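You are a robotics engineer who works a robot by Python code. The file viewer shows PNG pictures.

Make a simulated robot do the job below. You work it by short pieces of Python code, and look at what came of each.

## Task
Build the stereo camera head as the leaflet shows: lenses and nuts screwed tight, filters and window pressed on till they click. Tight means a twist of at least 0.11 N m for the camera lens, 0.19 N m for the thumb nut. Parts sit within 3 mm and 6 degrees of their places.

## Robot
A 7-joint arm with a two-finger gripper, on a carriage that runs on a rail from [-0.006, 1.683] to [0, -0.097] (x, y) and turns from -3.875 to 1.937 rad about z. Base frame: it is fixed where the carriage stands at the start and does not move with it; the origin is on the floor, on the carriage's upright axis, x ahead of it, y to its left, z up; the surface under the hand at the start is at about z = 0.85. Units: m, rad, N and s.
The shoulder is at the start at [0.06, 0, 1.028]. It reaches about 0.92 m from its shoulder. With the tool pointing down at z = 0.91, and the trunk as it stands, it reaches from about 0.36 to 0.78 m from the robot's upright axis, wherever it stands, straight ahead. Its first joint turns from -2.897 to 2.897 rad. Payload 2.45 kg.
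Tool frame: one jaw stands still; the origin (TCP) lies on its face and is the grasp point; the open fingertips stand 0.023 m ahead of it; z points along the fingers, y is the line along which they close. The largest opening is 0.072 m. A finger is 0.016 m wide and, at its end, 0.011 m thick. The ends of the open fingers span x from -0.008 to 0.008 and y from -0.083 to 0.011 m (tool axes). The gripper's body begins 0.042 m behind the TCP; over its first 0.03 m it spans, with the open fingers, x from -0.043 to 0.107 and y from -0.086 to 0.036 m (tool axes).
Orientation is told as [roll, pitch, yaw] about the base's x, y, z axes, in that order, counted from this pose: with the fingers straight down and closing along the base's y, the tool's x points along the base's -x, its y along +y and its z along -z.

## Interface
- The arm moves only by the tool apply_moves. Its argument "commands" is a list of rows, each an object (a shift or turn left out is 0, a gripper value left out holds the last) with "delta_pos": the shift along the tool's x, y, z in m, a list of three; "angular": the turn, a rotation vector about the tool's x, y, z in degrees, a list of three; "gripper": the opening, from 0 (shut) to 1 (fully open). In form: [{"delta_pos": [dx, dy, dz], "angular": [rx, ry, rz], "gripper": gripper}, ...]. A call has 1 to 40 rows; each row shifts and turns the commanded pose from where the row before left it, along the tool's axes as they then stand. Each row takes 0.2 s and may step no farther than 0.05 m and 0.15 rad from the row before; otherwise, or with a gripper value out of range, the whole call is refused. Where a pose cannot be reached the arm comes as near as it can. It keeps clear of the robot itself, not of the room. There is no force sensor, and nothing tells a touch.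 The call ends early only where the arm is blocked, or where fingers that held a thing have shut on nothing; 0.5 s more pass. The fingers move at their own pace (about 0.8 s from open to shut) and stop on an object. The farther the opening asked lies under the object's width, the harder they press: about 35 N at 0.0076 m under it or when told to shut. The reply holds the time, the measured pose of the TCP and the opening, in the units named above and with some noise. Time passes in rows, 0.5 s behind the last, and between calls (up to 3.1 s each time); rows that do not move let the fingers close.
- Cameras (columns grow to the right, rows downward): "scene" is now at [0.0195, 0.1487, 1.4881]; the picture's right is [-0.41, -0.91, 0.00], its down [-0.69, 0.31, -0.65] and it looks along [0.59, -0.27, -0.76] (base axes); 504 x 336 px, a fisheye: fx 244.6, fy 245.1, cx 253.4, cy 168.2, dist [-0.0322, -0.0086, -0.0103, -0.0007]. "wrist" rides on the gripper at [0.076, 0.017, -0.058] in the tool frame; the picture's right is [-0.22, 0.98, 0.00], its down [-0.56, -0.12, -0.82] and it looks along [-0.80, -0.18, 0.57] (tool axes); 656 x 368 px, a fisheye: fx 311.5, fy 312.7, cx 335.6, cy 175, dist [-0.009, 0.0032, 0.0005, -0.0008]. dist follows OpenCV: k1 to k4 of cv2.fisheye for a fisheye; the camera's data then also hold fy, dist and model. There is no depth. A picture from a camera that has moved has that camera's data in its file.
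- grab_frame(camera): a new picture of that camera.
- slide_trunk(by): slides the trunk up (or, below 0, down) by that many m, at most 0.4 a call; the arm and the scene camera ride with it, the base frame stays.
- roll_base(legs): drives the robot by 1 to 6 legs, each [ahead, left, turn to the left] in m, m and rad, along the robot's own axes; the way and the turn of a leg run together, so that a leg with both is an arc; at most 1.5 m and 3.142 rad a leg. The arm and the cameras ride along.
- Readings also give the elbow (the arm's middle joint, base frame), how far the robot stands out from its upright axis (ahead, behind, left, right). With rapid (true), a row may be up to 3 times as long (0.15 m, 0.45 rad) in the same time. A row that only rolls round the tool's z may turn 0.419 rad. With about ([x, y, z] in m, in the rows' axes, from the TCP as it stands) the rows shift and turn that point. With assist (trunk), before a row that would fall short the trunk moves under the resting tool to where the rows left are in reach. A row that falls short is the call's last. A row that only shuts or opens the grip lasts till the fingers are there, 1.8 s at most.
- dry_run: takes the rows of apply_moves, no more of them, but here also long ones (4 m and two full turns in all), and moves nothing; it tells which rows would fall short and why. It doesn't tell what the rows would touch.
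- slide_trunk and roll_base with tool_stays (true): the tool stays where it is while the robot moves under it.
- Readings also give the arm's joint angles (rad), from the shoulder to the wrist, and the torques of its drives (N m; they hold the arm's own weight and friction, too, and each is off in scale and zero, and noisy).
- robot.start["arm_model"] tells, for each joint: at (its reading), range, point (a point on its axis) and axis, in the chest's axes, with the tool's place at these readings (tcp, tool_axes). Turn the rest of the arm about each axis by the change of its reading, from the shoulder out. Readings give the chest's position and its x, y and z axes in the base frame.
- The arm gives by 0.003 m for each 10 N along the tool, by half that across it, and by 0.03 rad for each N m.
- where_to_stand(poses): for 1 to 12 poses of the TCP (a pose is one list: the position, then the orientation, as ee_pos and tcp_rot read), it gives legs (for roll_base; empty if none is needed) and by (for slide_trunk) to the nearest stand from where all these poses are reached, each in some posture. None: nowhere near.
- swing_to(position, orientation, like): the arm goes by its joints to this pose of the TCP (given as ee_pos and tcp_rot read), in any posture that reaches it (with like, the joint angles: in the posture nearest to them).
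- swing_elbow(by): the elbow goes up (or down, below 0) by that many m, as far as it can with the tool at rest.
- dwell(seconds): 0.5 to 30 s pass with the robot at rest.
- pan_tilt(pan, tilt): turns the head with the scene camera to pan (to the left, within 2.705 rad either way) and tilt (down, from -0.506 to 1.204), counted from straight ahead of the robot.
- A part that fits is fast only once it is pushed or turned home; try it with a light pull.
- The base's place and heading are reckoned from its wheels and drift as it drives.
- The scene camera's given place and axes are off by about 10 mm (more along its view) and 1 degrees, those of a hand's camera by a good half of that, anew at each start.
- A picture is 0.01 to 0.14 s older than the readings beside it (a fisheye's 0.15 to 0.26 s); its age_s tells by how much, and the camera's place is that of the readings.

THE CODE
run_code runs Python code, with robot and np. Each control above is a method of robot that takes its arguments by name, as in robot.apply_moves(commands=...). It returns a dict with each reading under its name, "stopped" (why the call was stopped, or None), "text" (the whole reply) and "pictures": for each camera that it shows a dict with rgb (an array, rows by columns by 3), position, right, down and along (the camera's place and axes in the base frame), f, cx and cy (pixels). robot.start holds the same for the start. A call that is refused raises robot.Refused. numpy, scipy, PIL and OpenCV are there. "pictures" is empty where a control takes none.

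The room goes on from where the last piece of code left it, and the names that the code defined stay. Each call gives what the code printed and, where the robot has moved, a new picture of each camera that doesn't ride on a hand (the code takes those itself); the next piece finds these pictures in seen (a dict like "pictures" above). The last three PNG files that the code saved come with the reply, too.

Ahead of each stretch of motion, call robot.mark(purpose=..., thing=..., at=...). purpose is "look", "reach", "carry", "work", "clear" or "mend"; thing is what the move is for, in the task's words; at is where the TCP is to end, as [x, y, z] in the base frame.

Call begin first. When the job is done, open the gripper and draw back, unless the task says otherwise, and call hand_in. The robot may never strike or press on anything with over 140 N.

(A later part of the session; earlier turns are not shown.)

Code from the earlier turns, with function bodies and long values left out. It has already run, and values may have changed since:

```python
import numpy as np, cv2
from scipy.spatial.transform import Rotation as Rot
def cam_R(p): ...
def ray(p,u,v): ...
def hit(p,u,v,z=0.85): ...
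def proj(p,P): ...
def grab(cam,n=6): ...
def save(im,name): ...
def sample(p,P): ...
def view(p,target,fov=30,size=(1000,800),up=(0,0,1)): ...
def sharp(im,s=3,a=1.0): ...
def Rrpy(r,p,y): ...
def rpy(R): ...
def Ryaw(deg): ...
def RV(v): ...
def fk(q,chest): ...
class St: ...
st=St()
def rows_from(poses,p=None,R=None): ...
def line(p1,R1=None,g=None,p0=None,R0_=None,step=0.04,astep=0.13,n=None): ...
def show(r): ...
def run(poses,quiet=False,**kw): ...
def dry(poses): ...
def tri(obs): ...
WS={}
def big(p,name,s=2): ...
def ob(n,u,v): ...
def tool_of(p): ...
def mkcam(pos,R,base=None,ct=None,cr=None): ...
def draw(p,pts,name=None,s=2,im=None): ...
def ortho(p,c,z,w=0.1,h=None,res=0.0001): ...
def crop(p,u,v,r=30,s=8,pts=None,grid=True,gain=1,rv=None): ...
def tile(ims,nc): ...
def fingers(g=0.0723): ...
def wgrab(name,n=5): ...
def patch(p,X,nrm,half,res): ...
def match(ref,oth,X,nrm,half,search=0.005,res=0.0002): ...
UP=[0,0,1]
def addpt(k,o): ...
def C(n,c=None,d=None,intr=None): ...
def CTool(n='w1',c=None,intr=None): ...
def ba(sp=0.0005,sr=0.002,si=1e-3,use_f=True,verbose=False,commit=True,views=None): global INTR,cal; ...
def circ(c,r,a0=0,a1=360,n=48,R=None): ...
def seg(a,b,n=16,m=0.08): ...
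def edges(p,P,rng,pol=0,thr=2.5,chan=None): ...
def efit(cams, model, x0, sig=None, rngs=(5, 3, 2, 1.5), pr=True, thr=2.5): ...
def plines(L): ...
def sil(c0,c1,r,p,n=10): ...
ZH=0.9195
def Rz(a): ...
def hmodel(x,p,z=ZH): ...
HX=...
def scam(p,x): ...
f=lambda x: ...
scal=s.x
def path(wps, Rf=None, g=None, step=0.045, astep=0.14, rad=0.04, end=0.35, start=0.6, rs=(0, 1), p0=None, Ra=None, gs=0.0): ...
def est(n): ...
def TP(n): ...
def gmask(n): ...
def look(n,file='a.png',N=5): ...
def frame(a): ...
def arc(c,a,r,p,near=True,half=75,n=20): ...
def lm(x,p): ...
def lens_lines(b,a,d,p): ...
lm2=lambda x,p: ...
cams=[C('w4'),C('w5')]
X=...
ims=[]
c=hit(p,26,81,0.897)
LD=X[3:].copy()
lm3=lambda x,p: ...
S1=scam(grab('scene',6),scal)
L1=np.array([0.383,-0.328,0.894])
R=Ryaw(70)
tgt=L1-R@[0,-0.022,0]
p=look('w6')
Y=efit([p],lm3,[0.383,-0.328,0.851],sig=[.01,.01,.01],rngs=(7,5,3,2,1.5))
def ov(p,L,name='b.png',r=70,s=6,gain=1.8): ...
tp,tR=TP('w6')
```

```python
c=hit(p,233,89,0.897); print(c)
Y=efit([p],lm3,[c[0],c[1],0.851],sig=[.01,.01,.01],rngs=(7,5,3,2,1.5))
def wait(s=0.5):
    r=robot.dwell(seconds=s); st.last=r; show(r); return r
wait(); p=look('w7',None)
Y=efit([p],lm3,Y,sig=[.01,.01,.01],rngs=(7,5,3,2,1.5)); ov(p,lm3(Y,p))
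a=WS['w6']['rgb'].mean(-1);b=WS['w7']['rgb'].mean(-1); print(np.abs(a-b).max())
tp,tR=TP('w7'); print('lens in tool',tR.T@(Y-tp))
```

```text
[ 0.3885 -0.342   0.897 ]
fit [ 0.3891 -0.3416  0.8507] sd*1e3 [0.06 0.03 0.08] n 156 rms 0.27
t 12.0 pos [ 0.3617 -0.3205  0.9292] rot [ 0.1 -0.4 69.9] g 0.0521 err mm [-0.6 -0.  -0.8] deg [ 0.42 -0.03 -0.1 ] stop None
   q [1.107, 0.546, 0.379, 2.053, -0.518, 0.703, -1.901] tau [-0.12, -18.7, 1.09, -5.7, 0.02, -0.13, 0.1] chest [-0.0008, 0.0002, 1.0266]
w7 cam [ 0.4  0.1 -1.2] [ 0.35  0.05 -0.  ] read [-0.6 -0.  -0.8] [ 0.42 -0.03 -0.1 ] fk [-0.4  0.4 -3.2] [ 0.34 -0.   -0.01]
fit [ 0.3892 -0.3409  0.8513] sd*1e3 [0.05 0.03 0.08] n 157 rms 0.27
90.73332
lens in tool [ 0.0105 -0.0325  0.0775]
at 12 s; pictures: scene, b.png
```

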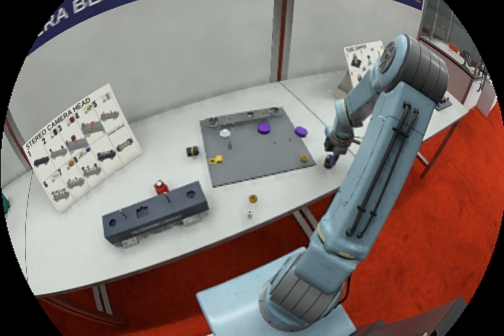

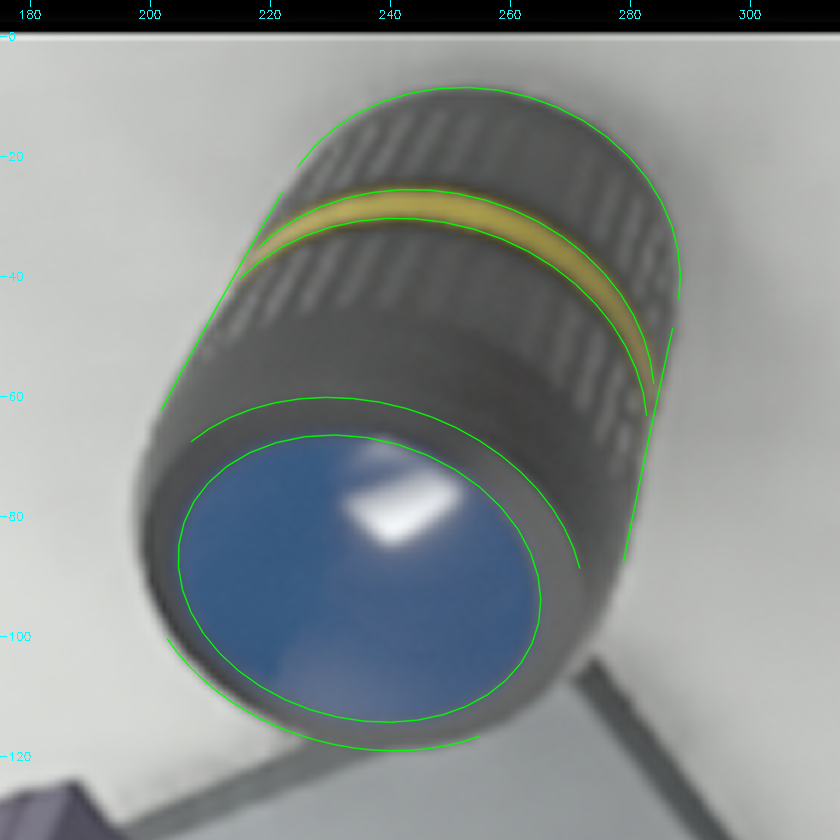

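```python
def hold(P,n=1): return P+[(P[-1][0],P[-1][1],None)]*n
L1=np.array([0.3892,-0.341,0.894]); R=Ryaw(70)
tgt=L1-R@[0,-0.019,0]
robot.mark(purpose='reach',thing='camera lens (standing)',at=list(tgt))
run(hold(path([tgt+[0,0,0.034]+R@[0,0.002,0],tgt],R,step=0.02,rad=0.007))); p=look('w8')
Y=efit([p],lm3,Y,sig=[.01,.01,.01],rngs=(7,5,3,2,1.5)); ov(p,lm3(Y,p),r=80,s=5)
tp,tR=TP('w8'); print('lens in tool',tR.T@(Y+[0,0,0.033]-tp))
```

```text
t 13.1 pos [ 0.3723 -0.3339  0.8936] rot [ 0.1 -0.4 69.9] g 0.0521 err mm [ 1.   0.6 -0.4] deg [ 0.42 -0.03 -0.1 ] stop None
   q [1.075, 0.641, 0.337, 2.011, -0.543, 0.644, -1.857] tau [0.03, -19.88, 1.28, -5.17, -0.01, -0.17, 0.07] chest [-0.0008, 0.0002, 1.0266]
w8 cam [ 1.7  0.8 -1.6] [ 0.41 -0.09 -0.18] read [ 1.   0.6 -0.4] [ 0.42 -0.03 -0.1 ] fk [-0.1  0.1 -2.9] [ 0.38  0.09 -0.29]
fit [ 0.3894 -0.3413  0.8493] sd*1e3 [0.05 0.04 0.05] n 144 rms 0.32
lens in tool [ 0.0014 -0.0182  0.0105]
at 13 s; pictures: scene, a.png, b.png
```

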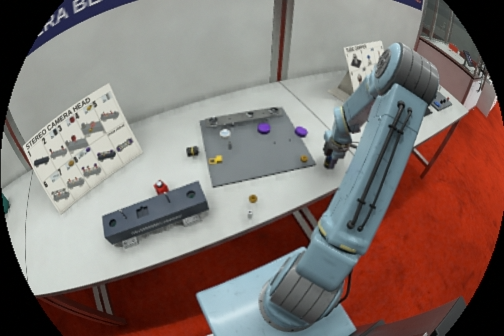

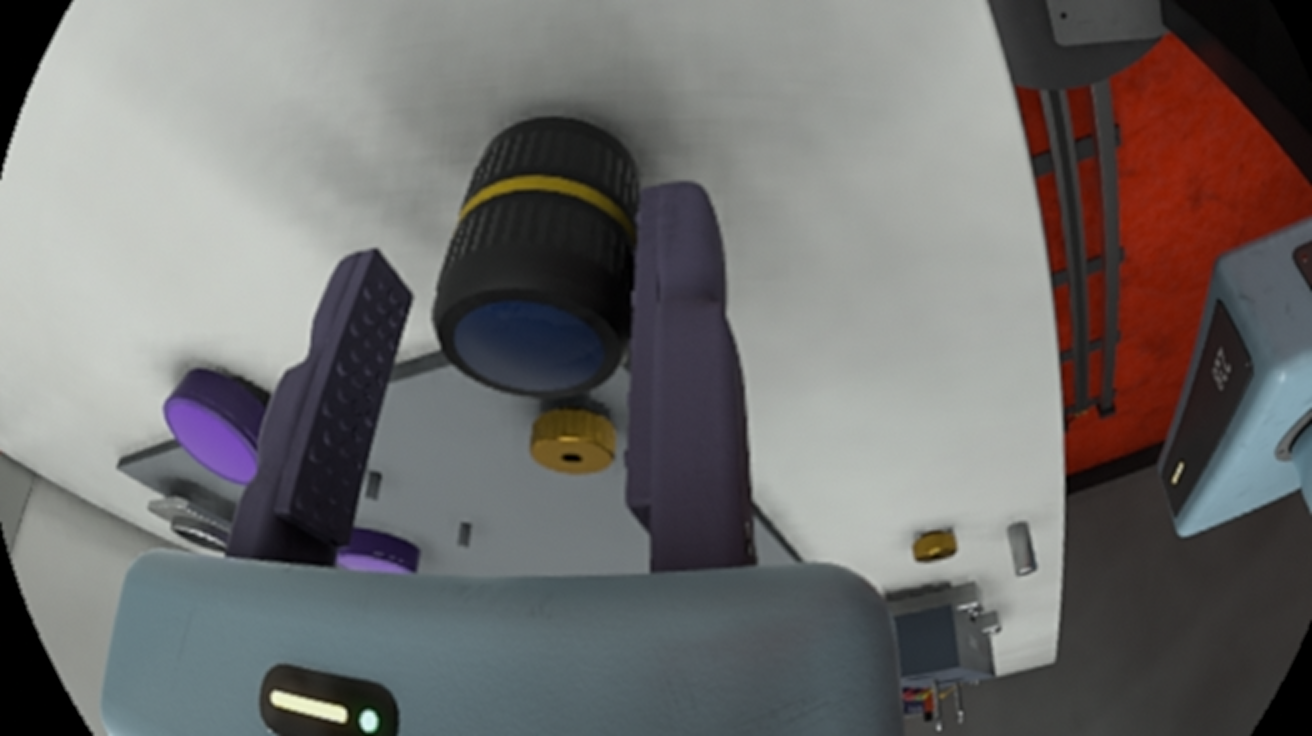

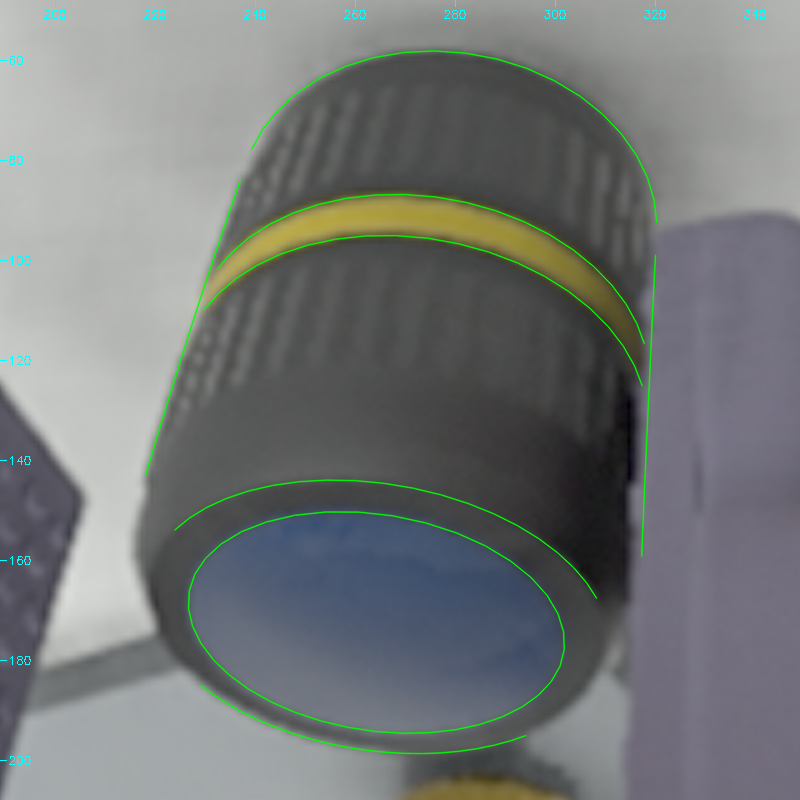

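```python
t=st.p+st.R@[0.0017,-0.0016,0]
run([(t,st.R,0.036),(t,st.R,0.0)]); p=look('w9')
def lt(x,p): return lens_lines(x[:3],[x[3],x[4],-1],x[5:],p)
pc=CTool('w9')
Z=efit([pc],lt,np.r_[0,-0.0162,0.0425,0,0,LD],sig=[.01,.01,.001,.02,.02]+[.0003]*9,rngs=(7,5,3,2,1.5)); ov(pc,lt(Z,pc),r=80,s=5)
HL=np.array([0.4308,0.3735,0.9195]); HR=np.array([0.4317,0.1245,0.9195])
R=Ryaw(188); tgt=HL+[0,0,0.012]-R@Z[:3]
P=path([st.p+[0,0,0.13],[0.42,0.1,1.045],np.r_[tgt[:2],1.045],tgt],R,rad=0.06,rs=(0.05,0.9)); print(len(P)); dry(P)
```

```text
t 14.0 pos [ 0.3728 -0.3365  0.8917] rot [ 0.1 -0.4 69.9] g 0.0316 err mm [ 0.5  0.1 -2.3] deg [ 0.42 -0.03 -0.1 ] stop None
   q [1.077, 0.644, 0.339, 2.005, -0.545, 0.648, -1.864] tau [0.24, -19.97, 1.2, -5.91, -0.04, -0.06, 0.01] chest [-0.0008, 0.0002, 1.0266]
w9 cam [ 1.9  0.5 -1.2] [ 0.34 -0.08 -0.02] read [ 0.5  0.1 -2.3] [ 0.42 -0.03 -0.1 ] fk [-0.1  0.7 -3. ] [0.38 0.07 0.  ]
fit [-0.0011 -0.0154  0.0422  0.0073  0.0024  0.0165  0.012   0.0073  0.0243
  0.0275  0.0462  0.0117  0.0143  0.0164] sd*1e3 [0.49 0.25 0.5  3.78 2.87 0.14 0.3  0.23 0.18 0.17 0.21 0.1  0.13 0.15] n 121 rms 0.21
21
every row is in reach
at 14 s; pictures: scene, a.png, b.png
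```

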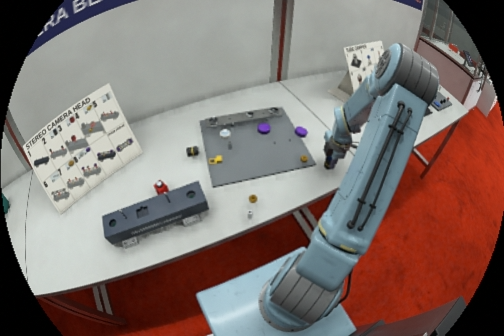

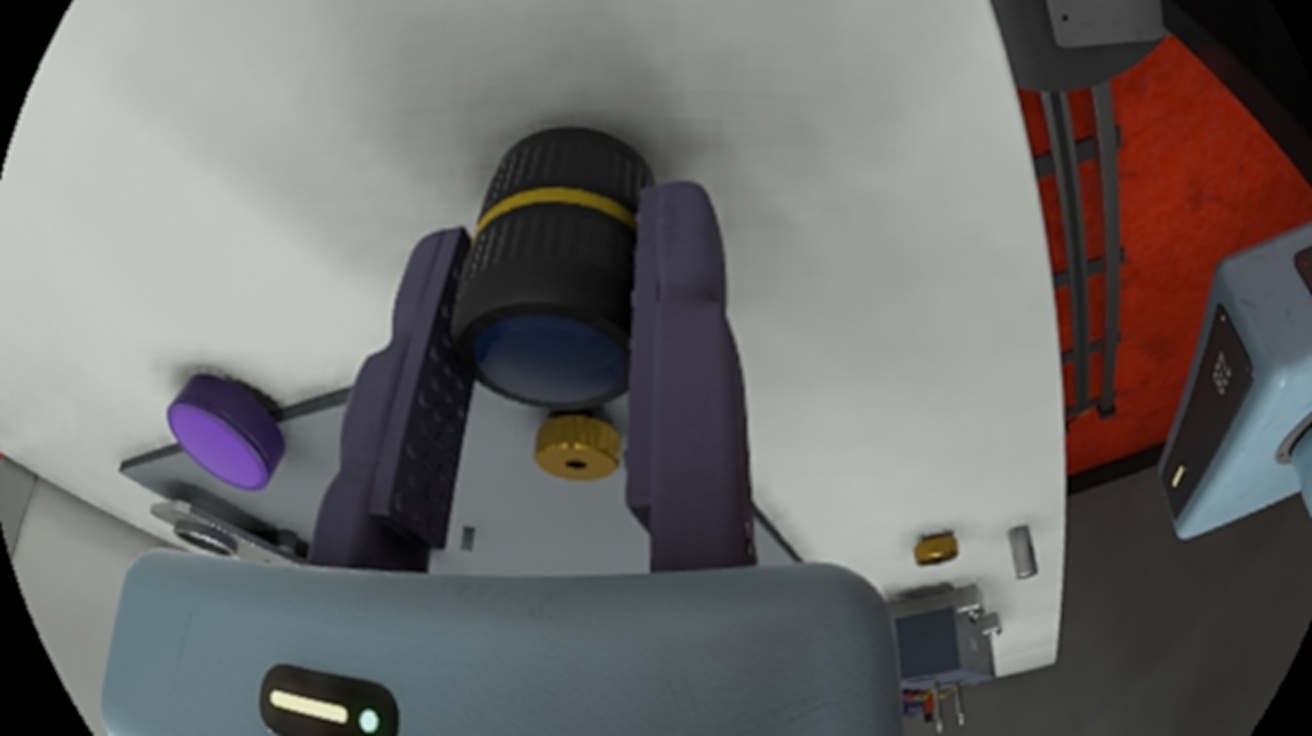

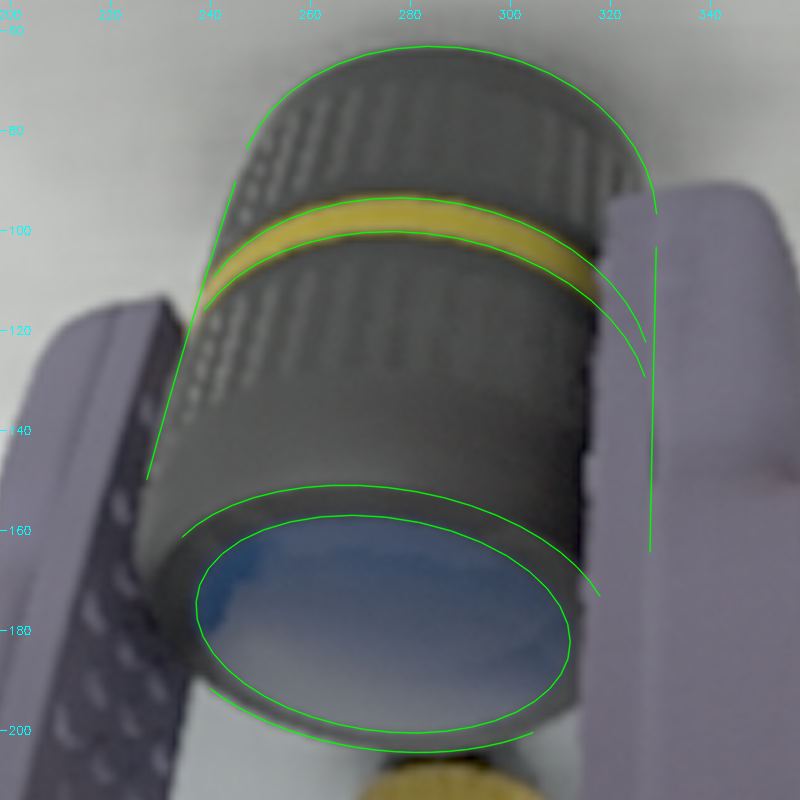

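```python
LD=Z[5:].copy(); LH=Z[:3].copy()
st.R=TP('w9')[1]
R=Ryaw(185); tgt=HL+[0,0,0.014]-R@LH
P=hold(path([st.p+[0,0,0.13],[0.42,0.1,1.045],np.r_[tgt[:2],1.045],tgt],R,rad=0.06,rs=(0.05,0.9)))
robot.mark(purpose='carry',thing='camera lens',at=list(HL-R@LH))
run(P); p=look('w10')
def hm(x,p): return hmodel(np.r_[x[0],x[1],x[3],HX[3:]],p,x[2])
save(draw(p,{str(i):P for i,P in enumerate(hm([0.4312,0.249,ZH,0.0036],p))}),'b.png')
```

```text
t 18.7 pos [0.4327 0.3581 0.9715] rot [   0.2   -0.1 -175.2] g 0.0316 err mm [-0.5 -0.2 -4.2] deg [-0.24  0.09 -0.15] stop None
   q [-0.187, 0.761, 0.89, 1.742, -1.014, 1.164, -2.196] tau [0.34, -20.18, 5.38, -6.03, -0.04, -0.17, 0.12] chest [-0.0009, 0.0002, 1.027]
w10 cam [ 0.3 -1.5 -5.6] [-0.26  0.13 -0.18] read [-0.5 -0.2 -4.2] [-0.24  0.09 -0.15] fk [-0.9 -0.2 -7.1] [-0.27  0.13 -0.14]
at 19 s; pictures: scene, a.png, b.png
```

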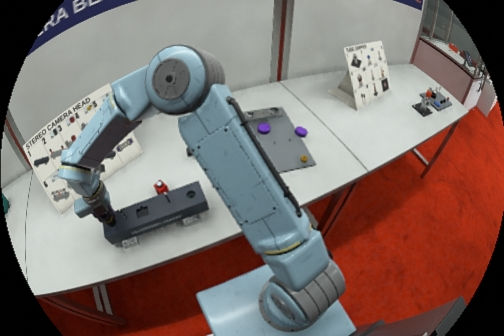

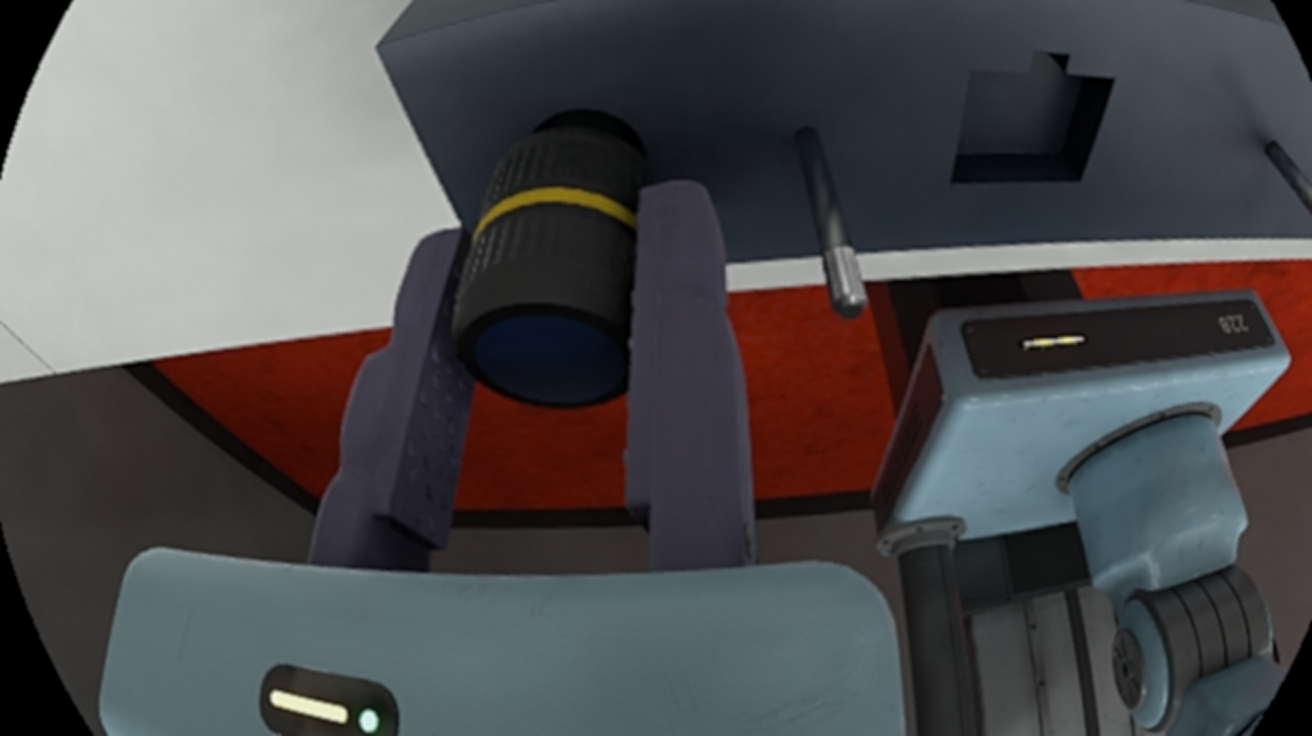

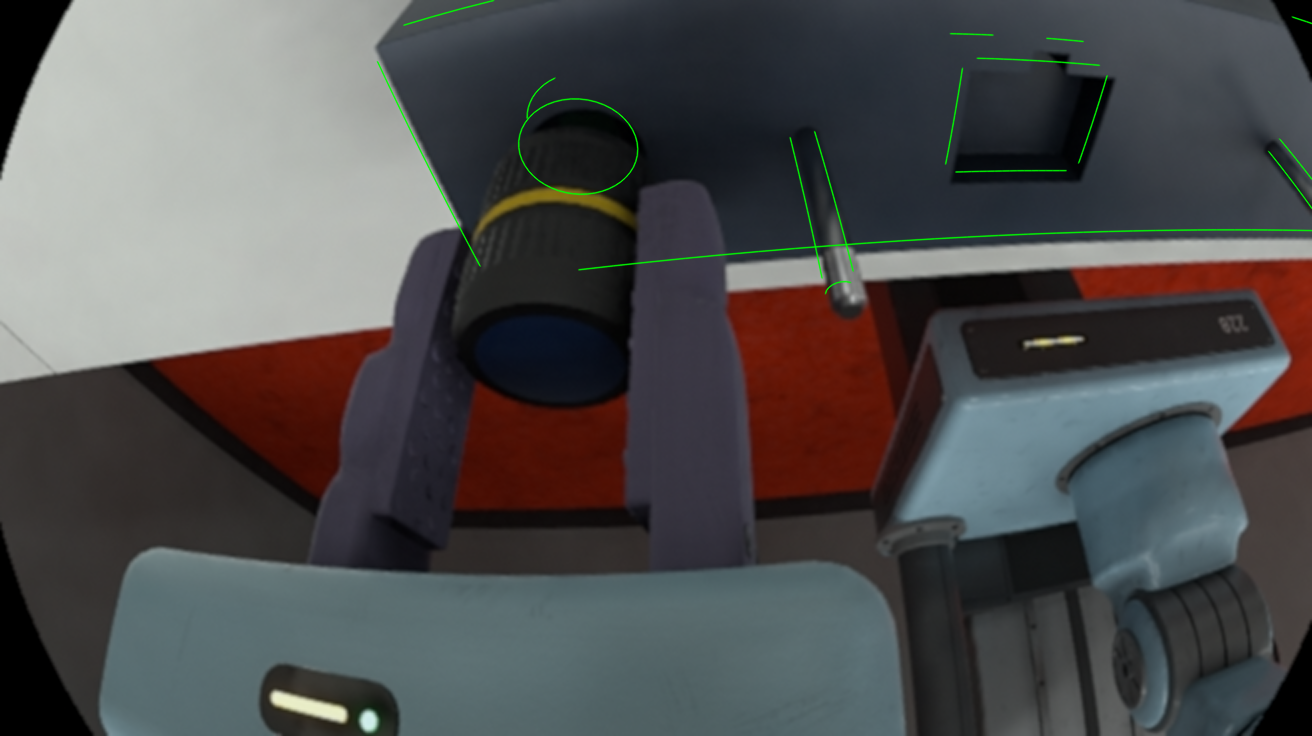

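```python
def cyl(c0,c1,r):
    Fm=frame(np.array(c1)-np.array(c0)); return np.vstack([circ(c0,r,n=24,R=Fm),circ(c1,r,n=24,R=Fm)])
def masked(p,bodies,d=5):
    m=np.zeros((368,656),np.uint8)
    for B in bodies: cv2.fillConvexPoly(m,cv2.convexHull(proj(p,B).round().astype(np.int32)),1)
    m=cv2.dilate(m,np.ones((d,d),np.uint8))>0
    Y_,X_=np.mgrid[:368,:656]; m|=np.hypot(X_-335.6,Y_-175)>338
    q=dict(p); q['mask']=p['mask']|m; return q
def hm(x,p,d=None,holes=True,pocket=True,studs=True):
    L,Wd,b,rh,s1,s2,hs,rs,py,pw,pl,dh,dp=HX[3:] if d is None else d
    Rm=RV([x[4],x[5],0])@Rz(x[3]) if len(x)>4 else Rz(x[3])
    T=lambda P:np.array(P,float)@Rm.T+x[:3]
    M=[T(seg([Wd,-L,0],[Wd,L,0],60,.02)),T(seg([-Wd,-L,0],[-Wd,L,0],60,.02)),T(seg([Wd,L,0],[-Wd,L,0],20)),T(seg([Wd,-L,0],[-Wd,-L,0],20))]
    if holes: M+=[T(circ([0,b,0],rh)),T(circ([0,-b,0],rh))]
    c=[[pw,py+pl,0],[pw,py-pl,0],[-pw,py-pl,0],[-pw,py+pl,0]]
    if pocket: M+=[T(seg(c[i],c[(i+1)%4])) for i in range(1,4)]+[T(seg(c[0],[pw,py+.006,0],6)),T(seg(c[1],[pw,py-.006,0],6))]
    if studs:
      for s in (s1,s2):
        M+=sil(T([0,s,0]),T([0,s,hs]),rs,p,20)+[arc(T([0,s,hs]),UP,rs,p,False,40,6),arc(T([0,s,0]),UP,rs,p,True,50,6)]
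    return M
def held(n,B):
    tp,tR=TP(n); return B@tR.T+tp
LB=cyl(LH+[0,0,-.007],LH+[0,0,-.046],0.0168)
q=masked(p,[held('w10',LB)])
H=efit([q],hm,[0.429,0.2475,ZH,0.0036],sig=[.01,.01,.01,.01],rngs=(7,5,3,2,1.5),thr=1.5)
H6=efit([q],hm,np.r_[H,0,0],sig=[.01,.01,.01,.01,.01,.01],rngs=(3,2,1.5),thr=1.5)
save(draw(p,{str(i):P for i,P in enumerate(hm(H,p))}),'b.png')
hp=lambda H,P:(RV([H[4],H[5],0])@Rz(H[3]) if len(H)>4 else Rz(H[3]))@np.array(P)+H[:3]
tp,tR=TP('w10'); print('hole',hp(H,[0,HX[5],0]),hp(H6,[0,HX[5],0]),'lens tip',tp+tR@LH)
pc=CTool('w10'); lt=lambda x,p:lens_lines(x[:3],[x[3],x[4],-1],LD,p)
Z=efit([pc],lt,np.r_[LH,0,0],sig=[.01,.01,.001,.02,.02])
H3=efit([C('w3')],hm,[0.4312,0.249,ZH,0.0036],sig=[.01,.01,.01,.01],rngs=(3,2,1.5),thr=1.5); print(hp(H3,[0,HX[5],0]))
```

```text
fit [0.4288 0.2476 0.921  0.0007] sd*1e3 [0.05 0.03 0.05 0.36] n 214 rms 0.32
fit [ 0.429   0.2477  0.9212  0.0053 -0.0056  0.0006] sd*1e3 [0.04 0.02 0.04 0.41 0.43 1.04] n 211 rms 0.25
hole [0.4287 0.3722 0.921 ] [0.4283 0.3722 0.9205] lens tip [0.4307 0.3724 0.9284]
fit [-0.0011 -0.0153  0.0424  0.0012  0.0005] sd*1e3 [0.07 0.09 0.05 1.43 1.98] n 95 rms 0.23
fit [0.4308 0.2495 0.9201 0.0035] sd*1e3 [0.03 0.02 0.04 0.22] n 412 rms 0.23
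[0.4304 0.374  0.9201]
at 19 s; pictures: b.png
```

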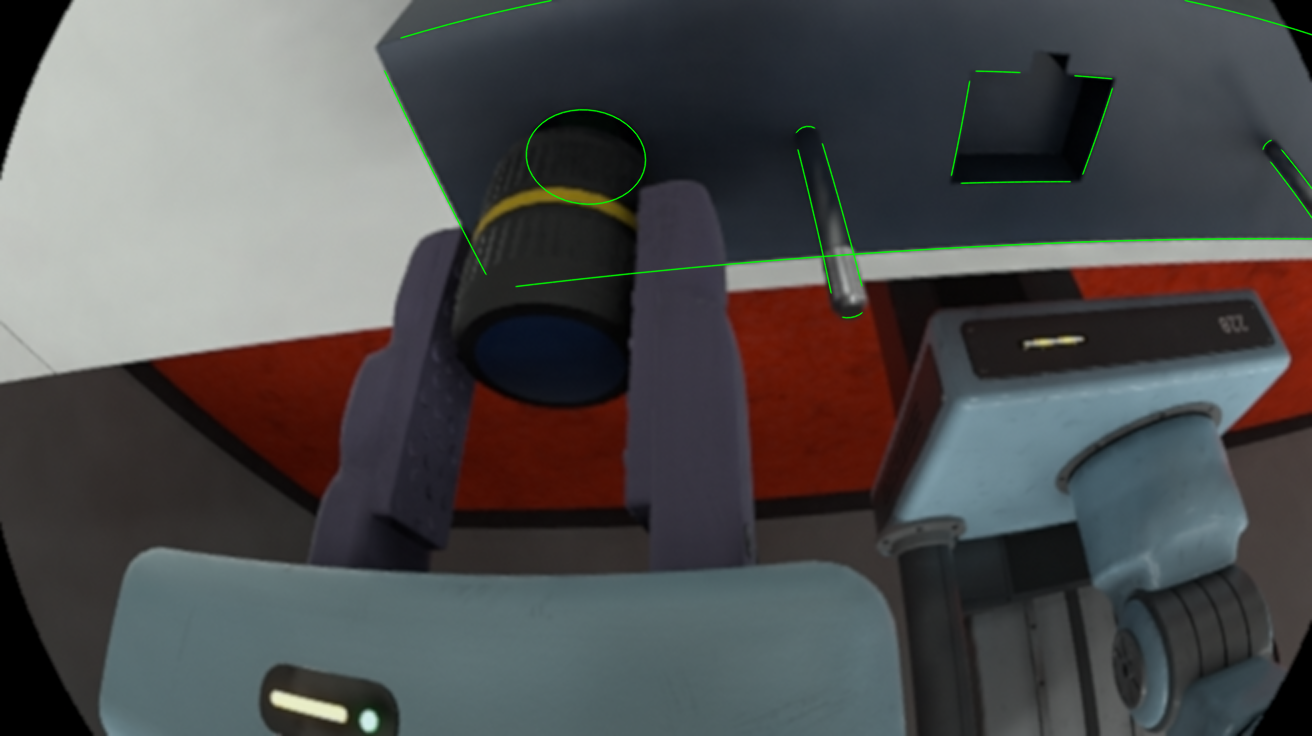

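```python
def sync(n): st.p,st.R=TP(n)
def hfit(n,bodies=[],x0=None,file='b.png',**kw):
    p=C(n); q=masked(p,bodies); m=lambda x,p:hm(x,p,**kw)
    H=efit([q],m,H0 if x0 is None else x0,sig=[.005,.005,.003,.004],rngs=(7,5,3),thr=1.5,pr=False)
    H=efit([q],m,np.r_[H,0,0],sig=[.005,.005,.003,.003,.002,.002],rngs=(3,2,1.5),thr=1.5)
    WS[n]['H']=H; WS[n]['hmask']=q['mask']; WS[n]['hkw']=kw
    if file:
        p2=dict(p); p2['rgb']=255*(p['rgb'].clip(0,255)/255)**0.65
        save(draw(p2,{str(i):P for i,P in enumerate(m(H,p))}),file)
    return H
H0=np.array([0.4298,0.2485,0.9203,0.0036])
H=hfit('w10',[held('w10',LB)],file=None)
sync('w10'); R=Ryaw(185); tgt=hp(H,[0,HX[5],0.0015])-R@LH
run(hold(line(tgt,R,n=2))); p=look('w11',None)
H=hfit('w11',[held('w11',LB)]); print('hole-tip mm',1000*(hp(H,[0,HX[5],0])-held('w11',LH)))
```

```text
fit [ 0.429   0.2477  0.9212  0.0051 -0.0053  0.0004] sd*1e3 [0.04 0.02 0.04 0.41 0.42 0.92] n 211 rms 0.26
t 19.4 pos [0.431  0.3575 0.9648] rot [   0.3   -0.1 -174.7] g 0.0316 err mm [0.2 0.5 0.6] deg [-0.35  0.08  0.31] stop None
   q [-0.19, 0.766, 0.887, 1.754, -1.019, 1.147, -2.183] tau [-0.27, -20.29, 5.06, -6.49, 0.0, -0.12, 0.04] chest [-0.0007, 0.0002, 1.0269]
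w11 cam [ 0.9 -0.6 -0.1] [-0.18  0.19  0.38] read [0.2 0.5 0.6] [-0.35  0.08  0.31] fk [-0.6  1.2 -1.2] [-0.23  0.08  0.17]
fit [ 0.4295  0.2476  0.9192  0.0112 -0.0048  0.001 ] sd*1e3 [0.04 0.02 0.04 0.42 0.43 0.91] n 201 rms 0.27
hole-tip mm [-0.7075  0.2471 -3.4838]
at 19 s; pictures: scene, b.png
```

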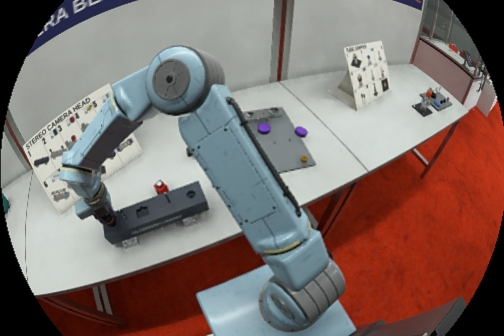

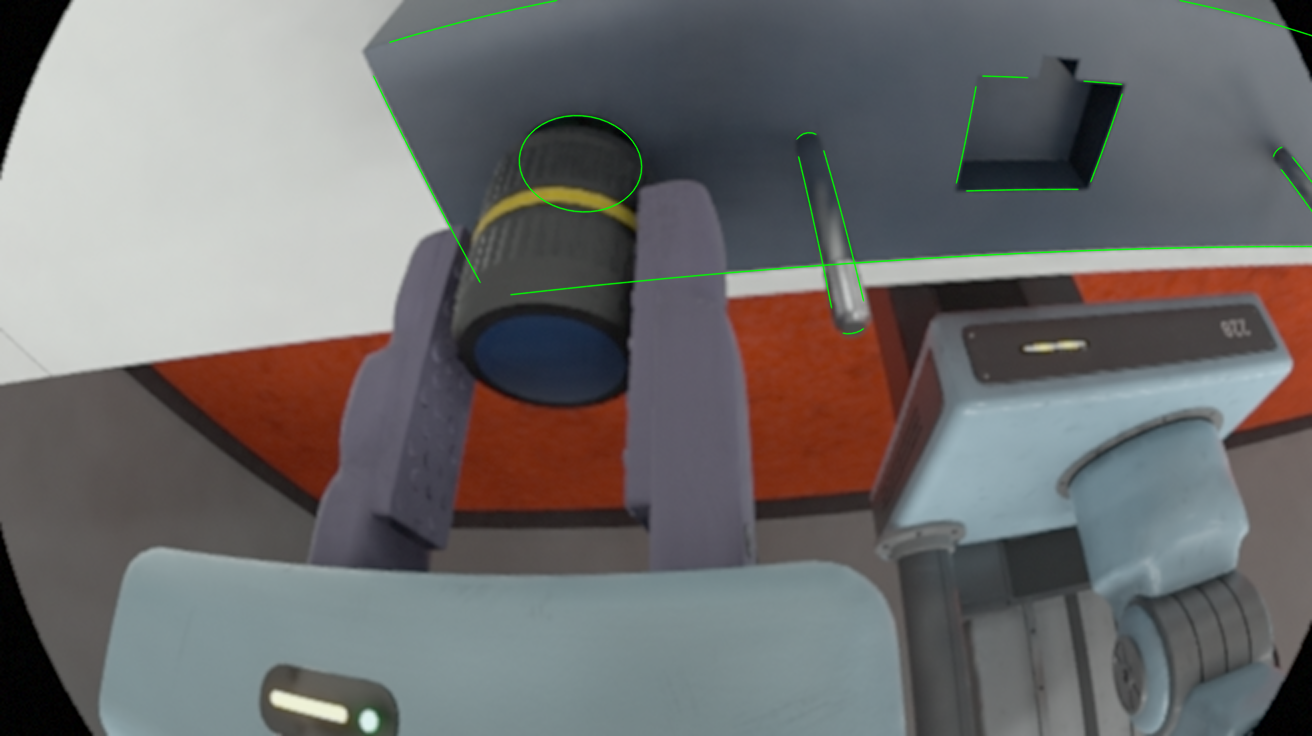

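```python
wait(); p=look('w12',None)
H=hfit('w12',[held('w12',LB)],file=None); print('hole-tip mm',1000*(hp(H,[0,HX[5],0])-held('w12',LH)))
```

```text
t 19.9 pos [0.431  0.3575 0.9645] rot [   0.2   -0.1 -174.7] g 0.0316 err mm [0.2 0.5 0.3] deg [-0.24  0.09  0.31] stop None
   q [-0.19, 0.766, 0.887, 1.754, -1.019, 1.147, -2.183] tau [0.11, -20.22, 5.23, -6.41, 0.01, -0.16, 0.1] chest [-0.0008, 0.0002, 1.0269]
w12 cam [ 1.  -0.5 -0.4] [-0.17  0.19  0.36] read [0.2 0.5 0.3] [-0.24  0.09  0.31] fk [-0.7  1.2 -1.2] [-0.23  0.08  0.17]
fit [ 0.4303  0.2478  0.9207  0.007  -0.0043  0.0003] sd*1e3 [0.04 0.02 0.04 0.43 0.41 0.89] n 195 rms 0.25
hole-tip mm [ 0.6195  0.3419 -1.6875]
at 20 s; pictures: scene
```

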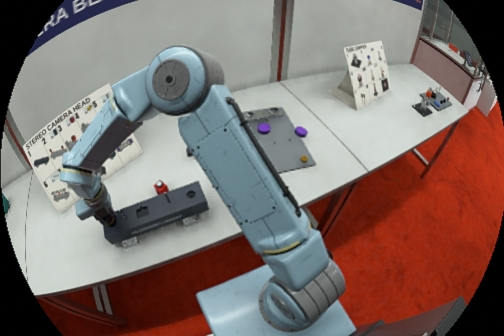

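```python
def jac(r):
    p,R,pts,axs=fk(r['joint angles'],np.array(r['chest position']))
    return np.hstack([np.cross(axs,p-pts),axs])
def force(r,base):
    J=jac(r)[:,:3]; d=np.array(r['joint torques'])-base; w=1/np.array([.5,.5,.4,.4,.1,.1,.1])
    return np.linalg.lstsq(J*w[:,None],d*w,rcond=None)[0].round(1)
def wait(s=0.5,pr=False):
    t0=np.array(st.last['joint torques']); r=robot.dwell(seconds=s); st.last=r; st.tau=(t0+r['joint torques'])/2
    if pr: show(r)
    return r
def see(n,file=None): wait(); return look(n,file)
tau0=np.mean([st.log[-1][2]['joint torques'],st.log[-2][2]['joint torques'],st.last['joint torques']],0)
sync('w12'); tgt=hp(H,[0,HX[5],-0.0045])-R@LH
run([(np.r_[tgt[:2],st.p[2]-0.0005],R,None),(tgt+[0,0,0.0025],R,None),(tgt,R,None)]); p=see('w13')
print('F',force(st.last,tau0))
H=hfit('w13',[held('w13',LB)]); pc=CTool('w13'); Z=efit([pc],lt,np.r_[LH,0,0],sig=[.01,.01,.003,.02,.02]); print('hole-tip mm',1000*(hp(H,[0,HX[5],0])-held('w13',Z[:3])))
```

```text
t 20.7 pos [0.4324 0.3583 0.9597] rot [  -0.3   -0.2 -175.3] g 0.0316 err mm [0.5 1.3 1.8] deg [ 0.33  0.2  -0.33] stop None
   q [-0.188, 0.771, 0.885, 1.758, -1.018, 1.127, -2.168] tau [-1.2, -19.54, 4.95, -5.72, -0.18, -0.85, 0.12] chest [-0.0007, 0.0, 1.027]
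w13 cam [0.1 0.8 2.6] [ 0.32  0.07 -0.24] read [0.5 1.3 1.8] [ 0.34  0.09 -0.33] fk [-0.2  0.9  1.3] [ 0.27 -0.04 -0.27]
F [ 0.3  2.1 -2.3]
fit [ 0.4292  0.2491  0.9205  0.0058 -0.0028  0.0006] sd*1e3 [0.04 0.02 0.04 0.47 0.44 0.93] n 183 rms 0.27
fit [-0.0011 -0.0151  0.0427  0.0052 -0.0079] sd*1e3 [0.06 0.09 0.05 1.35 1.95] n 100 rms 0.23
hole-tip mm [-1.2448  0.4934  2.5954]
at 21 s; pictures: scene, b.png
```

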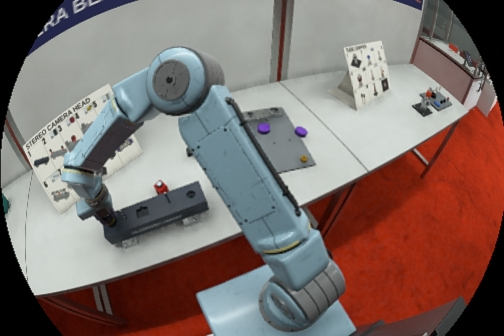

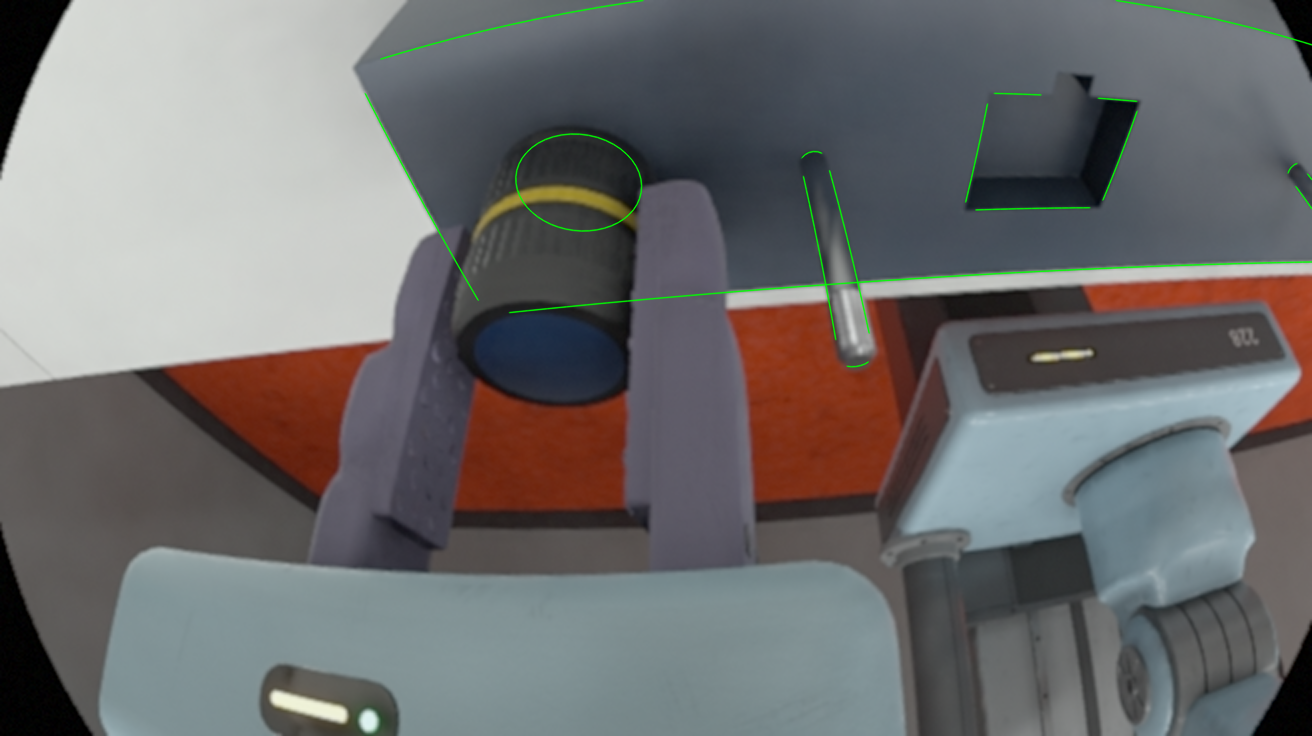

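```python
def twist(deg,about,dz=0,dxy=(0,0),g=None,rate=15,pre=[],level=True,quiet=False):
    # deg>0: clockwise from above about a point that rides with the tool; dz>0: down
    n=max(1,int(np.ceil(abs(deg)/rate-1e-9))); about=np.array(about,float)
    c0=st.p+st.R@about; Ra=st.R; y0=np.degrees(rpy(Ra)[2]); e=Rot.from_matrix(Ra@Ryaw(y0).T).as_rotvec()
    poses=[(c0+np.array([dxy[0],dxy[1],-dz])*i/n,RV(e*(1-(i/n if level else 0)))@Ryaw(y0-deg*i/n),g) for i in range(1,n+1)]
    rows=pre+rows_from(poses,c0,Ra)
    kw=dict(rapid=True) if abs(deg)/n>8.5 and (dz or level or any(dxy)) else {}
    r=robot.apply_moves(commands=rows,about=[float(x) for x in about],**kw)
    st.R=poses[-1][1]; st.p=poses[-1][0]-st.R@about; st.last=r; st.log.append((st.p,st.R,{k:v for k,v in r.items() if k!='pictures'}))
    if not quiet or r['stopped']: show(r)
    if r['stopped']: print(r['text']); raise RuntimeError('stopped')
    return r
def lens_state(n,sg=1,file=None,bodies=[]):
    p=see(n); pc=CTool(n); Z=efit([pc],lt,np.r_[LH,0,0],sig=[.01,.01,.003,.02,.02],rngs=(7,5,3,2,1.5),pr=False)
    H=hfit(n,[held(n,cyl(Z[:3]+[0,0,-.003],Z[:3]+[0,0,-.046],0.017))]+bodies,file=file)
    d=hp(H,[0,sg*HX[5],0])-held(n,Z[:3])
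    print('lens in hand',Z,'hole-tip mm',(1000*d).round(1),'F',force(st.last,tau0),'tau7',st.tau[6].round(2)); return Z,H,d
robot.mark(purpose='work',thing='camera lens (screw in)',at=[0.429,0.389,0.955])
twist(90,[-0.0008,-0.0156,0.04],dz=0.0006,dxy=(-0.0005,0),rate=8.2,level=False)
Z,H,d=lens_state('w14',file='b.png')
```

```text
t 23.8 pos [0.4127 0.3698 0.9593] rot [-0.2  0.  94.7] g 0.0316 err mm [-1.1 -0.6  2. ] deg [ 0.02 -0.23 -0.35] stop None
   q [-0.417, 0.656, 0.572, 1.773, -0.726, 0.99, -0.71] tau [-2.24, -17.31, 2.98, -8.19, -0.41, -1.19, -0.04] chest [-0.0016, -0.0014, 1.0273]
w14 cam [ 0.6 -0.8  4. ] [-0.03 -0.35 -0.23] read [-1.1 -0.6  2.1] [ 0.02 -0.23 -0.35] fk [-1.5 -0.9  1.7] [-0.13 -0.27 -0.34]
fit [0.4296 0.2487 0.9208 0.0025 0.0001 0.0022] sd*1e3 [0.17 0.09 0.17 1.44 1.3  0.91] n 59 rms 0.28
lens in hand [-0.0011 -0.0151  0.0426  0.0079 -0.005 ] hole-tip mm [0.3 1.2 2.8] F [ 5.   6.3 -7.7] tau7 -0.08
at 24 s; pictures: scene, b.png
```

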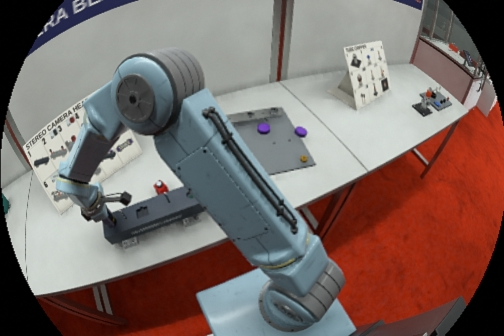

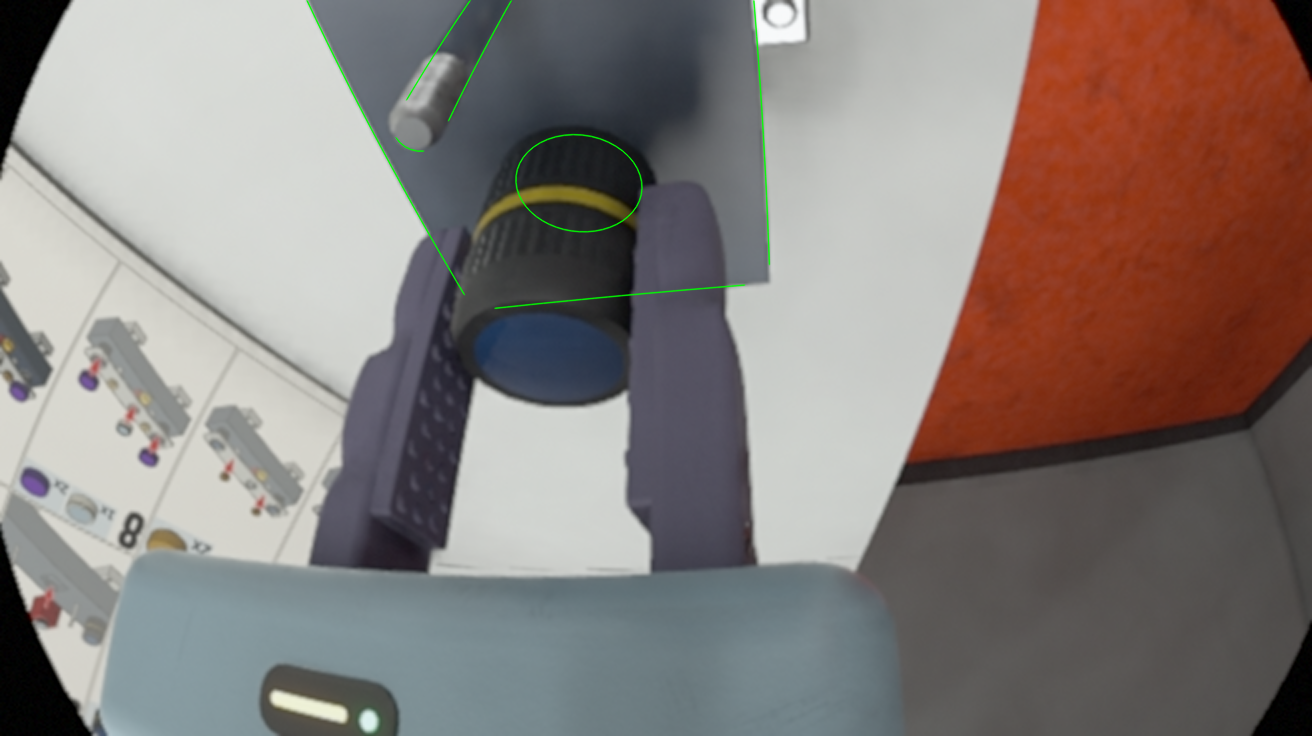

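```python
twist(95,[-0.0012,-0.0156,0.04],dz=0.0,dxy=(-0.0003,-0.0006),rate=14,level=False,g=0.029)
Z,H,d=lens_state('w15',file='a.png')
```

```text
t 26.1 pos [0.4273 0.3892 0.9584] rot [ 0.  -0.3  0.1] g 0.0318 err mm [-0.4  1.3  1.1] deg [ 0.   -0.34  0.06] stop None
   q [-0.682, 0.641, 0.197, 1.682, -0.422, 0.97, 0.691] tau [0.22, -18.95, -0.24, -7.65, -0.47, -0.43, -0.02] chest [-0.0015, -0.0003, 1.027]
w15 cam [1.2 1.3 2.4] [-0.03 -0.28  0.1 ] read [-0.4  1.3  1. ] [-0.11 -0.34  0.06] fk [-0.8  0.9  1.2] [-0.05 -0.34 -0.05]
fit [0.4306 0.2487 0.92   0.0039 0.0019 0.0006] sd*1e3 [0.03 0.03 0.04 0.31 0.33 0.99] n 311 rms 0.31
lens in hand [-0.0007 -0.0156  0.0423  0.0018  0.0008] hole-tip mm [ 0.9 -0.3  3.4] F [ 4.9 -1.5 -1.4] tau7 0.0
at 27 s; pictures: scene, a.png
```

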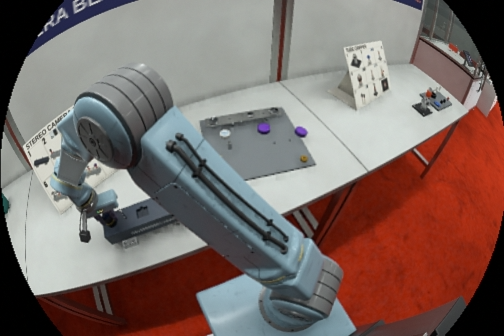

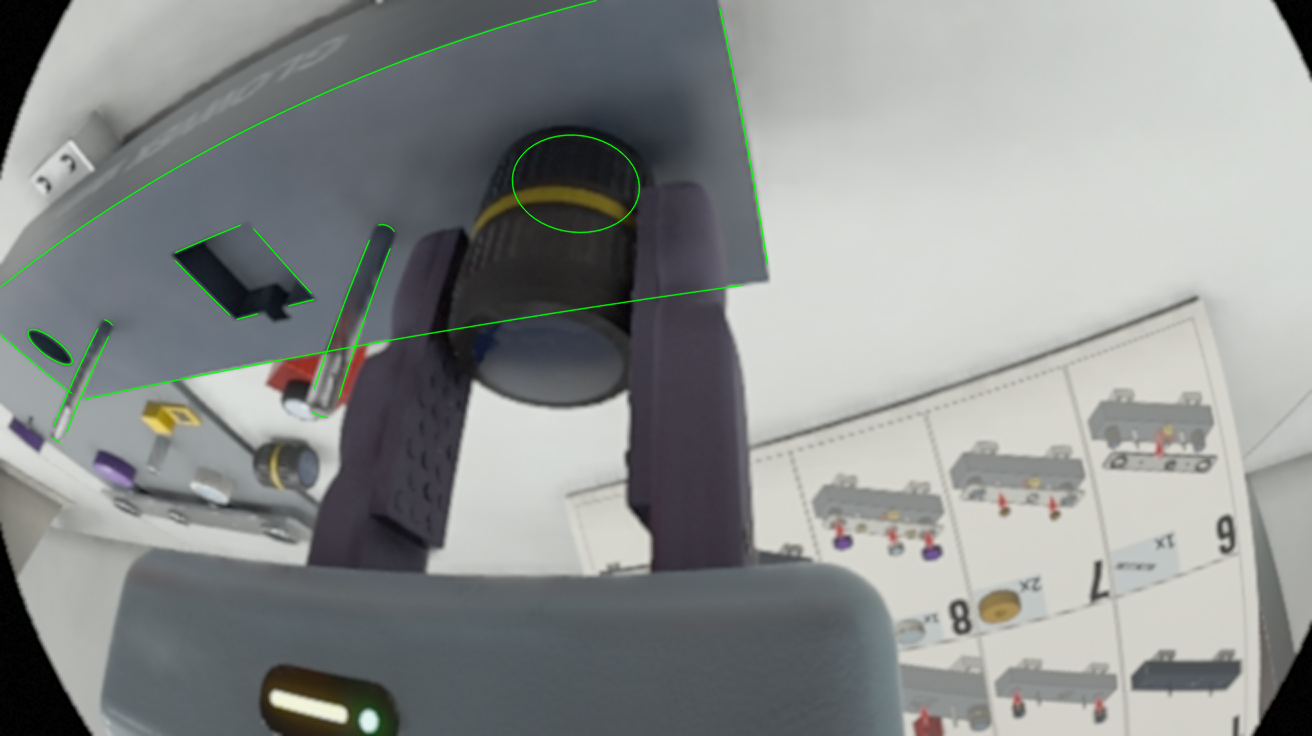

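```python
twist(120,[-0.0012,-0.0156,0.04],dz=0.0005,dxy=(-0.0004,0.0002),rate=15,level=False)
Z,H,d=lens_state('w16',file='a.png')
```

```text
t 28.5 pos [0.443  0.3668 0.9586] rot [   0.1    0.1 -120.1] g 0.0318 err mm [0.4 1.1 1.8] deg [ 0.04 -0.16 -0.09] stop None
   q [-1.0, 0.649, -0.347, 1.702, 0.019, 0.979, 2.365] tau [-0.85, -19.61, -1.51, -5.62, 0.21, 0.06, 0.0] chest [-0.0014, -0.0002, 1.0267]
w16 cam [1.5 0.7 3.1] [ 0.   -0.03 -0.05] read [0.4 1.1 1.8] [ 0.04 -0.16 -0.21] fk [-0.6  1.1  1.1] [-0.09 -0.16 -0.06]
fit [ 0.4292  0.2485  0.9214  0.0048 -0.0079 -0.0015] sd*1e3 [0.03 0.03 0.05 0.32 0.4  1.07] n 283 rms 0.3
lens in hand [-0.0007 -0.0155  0.0418  0.0103  0.0027] hole-tip mm [-1.3 -0.6  2.9] F [ 0.4 -4.2  1.4] tau7 -0.0
at 29 s; pictures: scene, a.png
```

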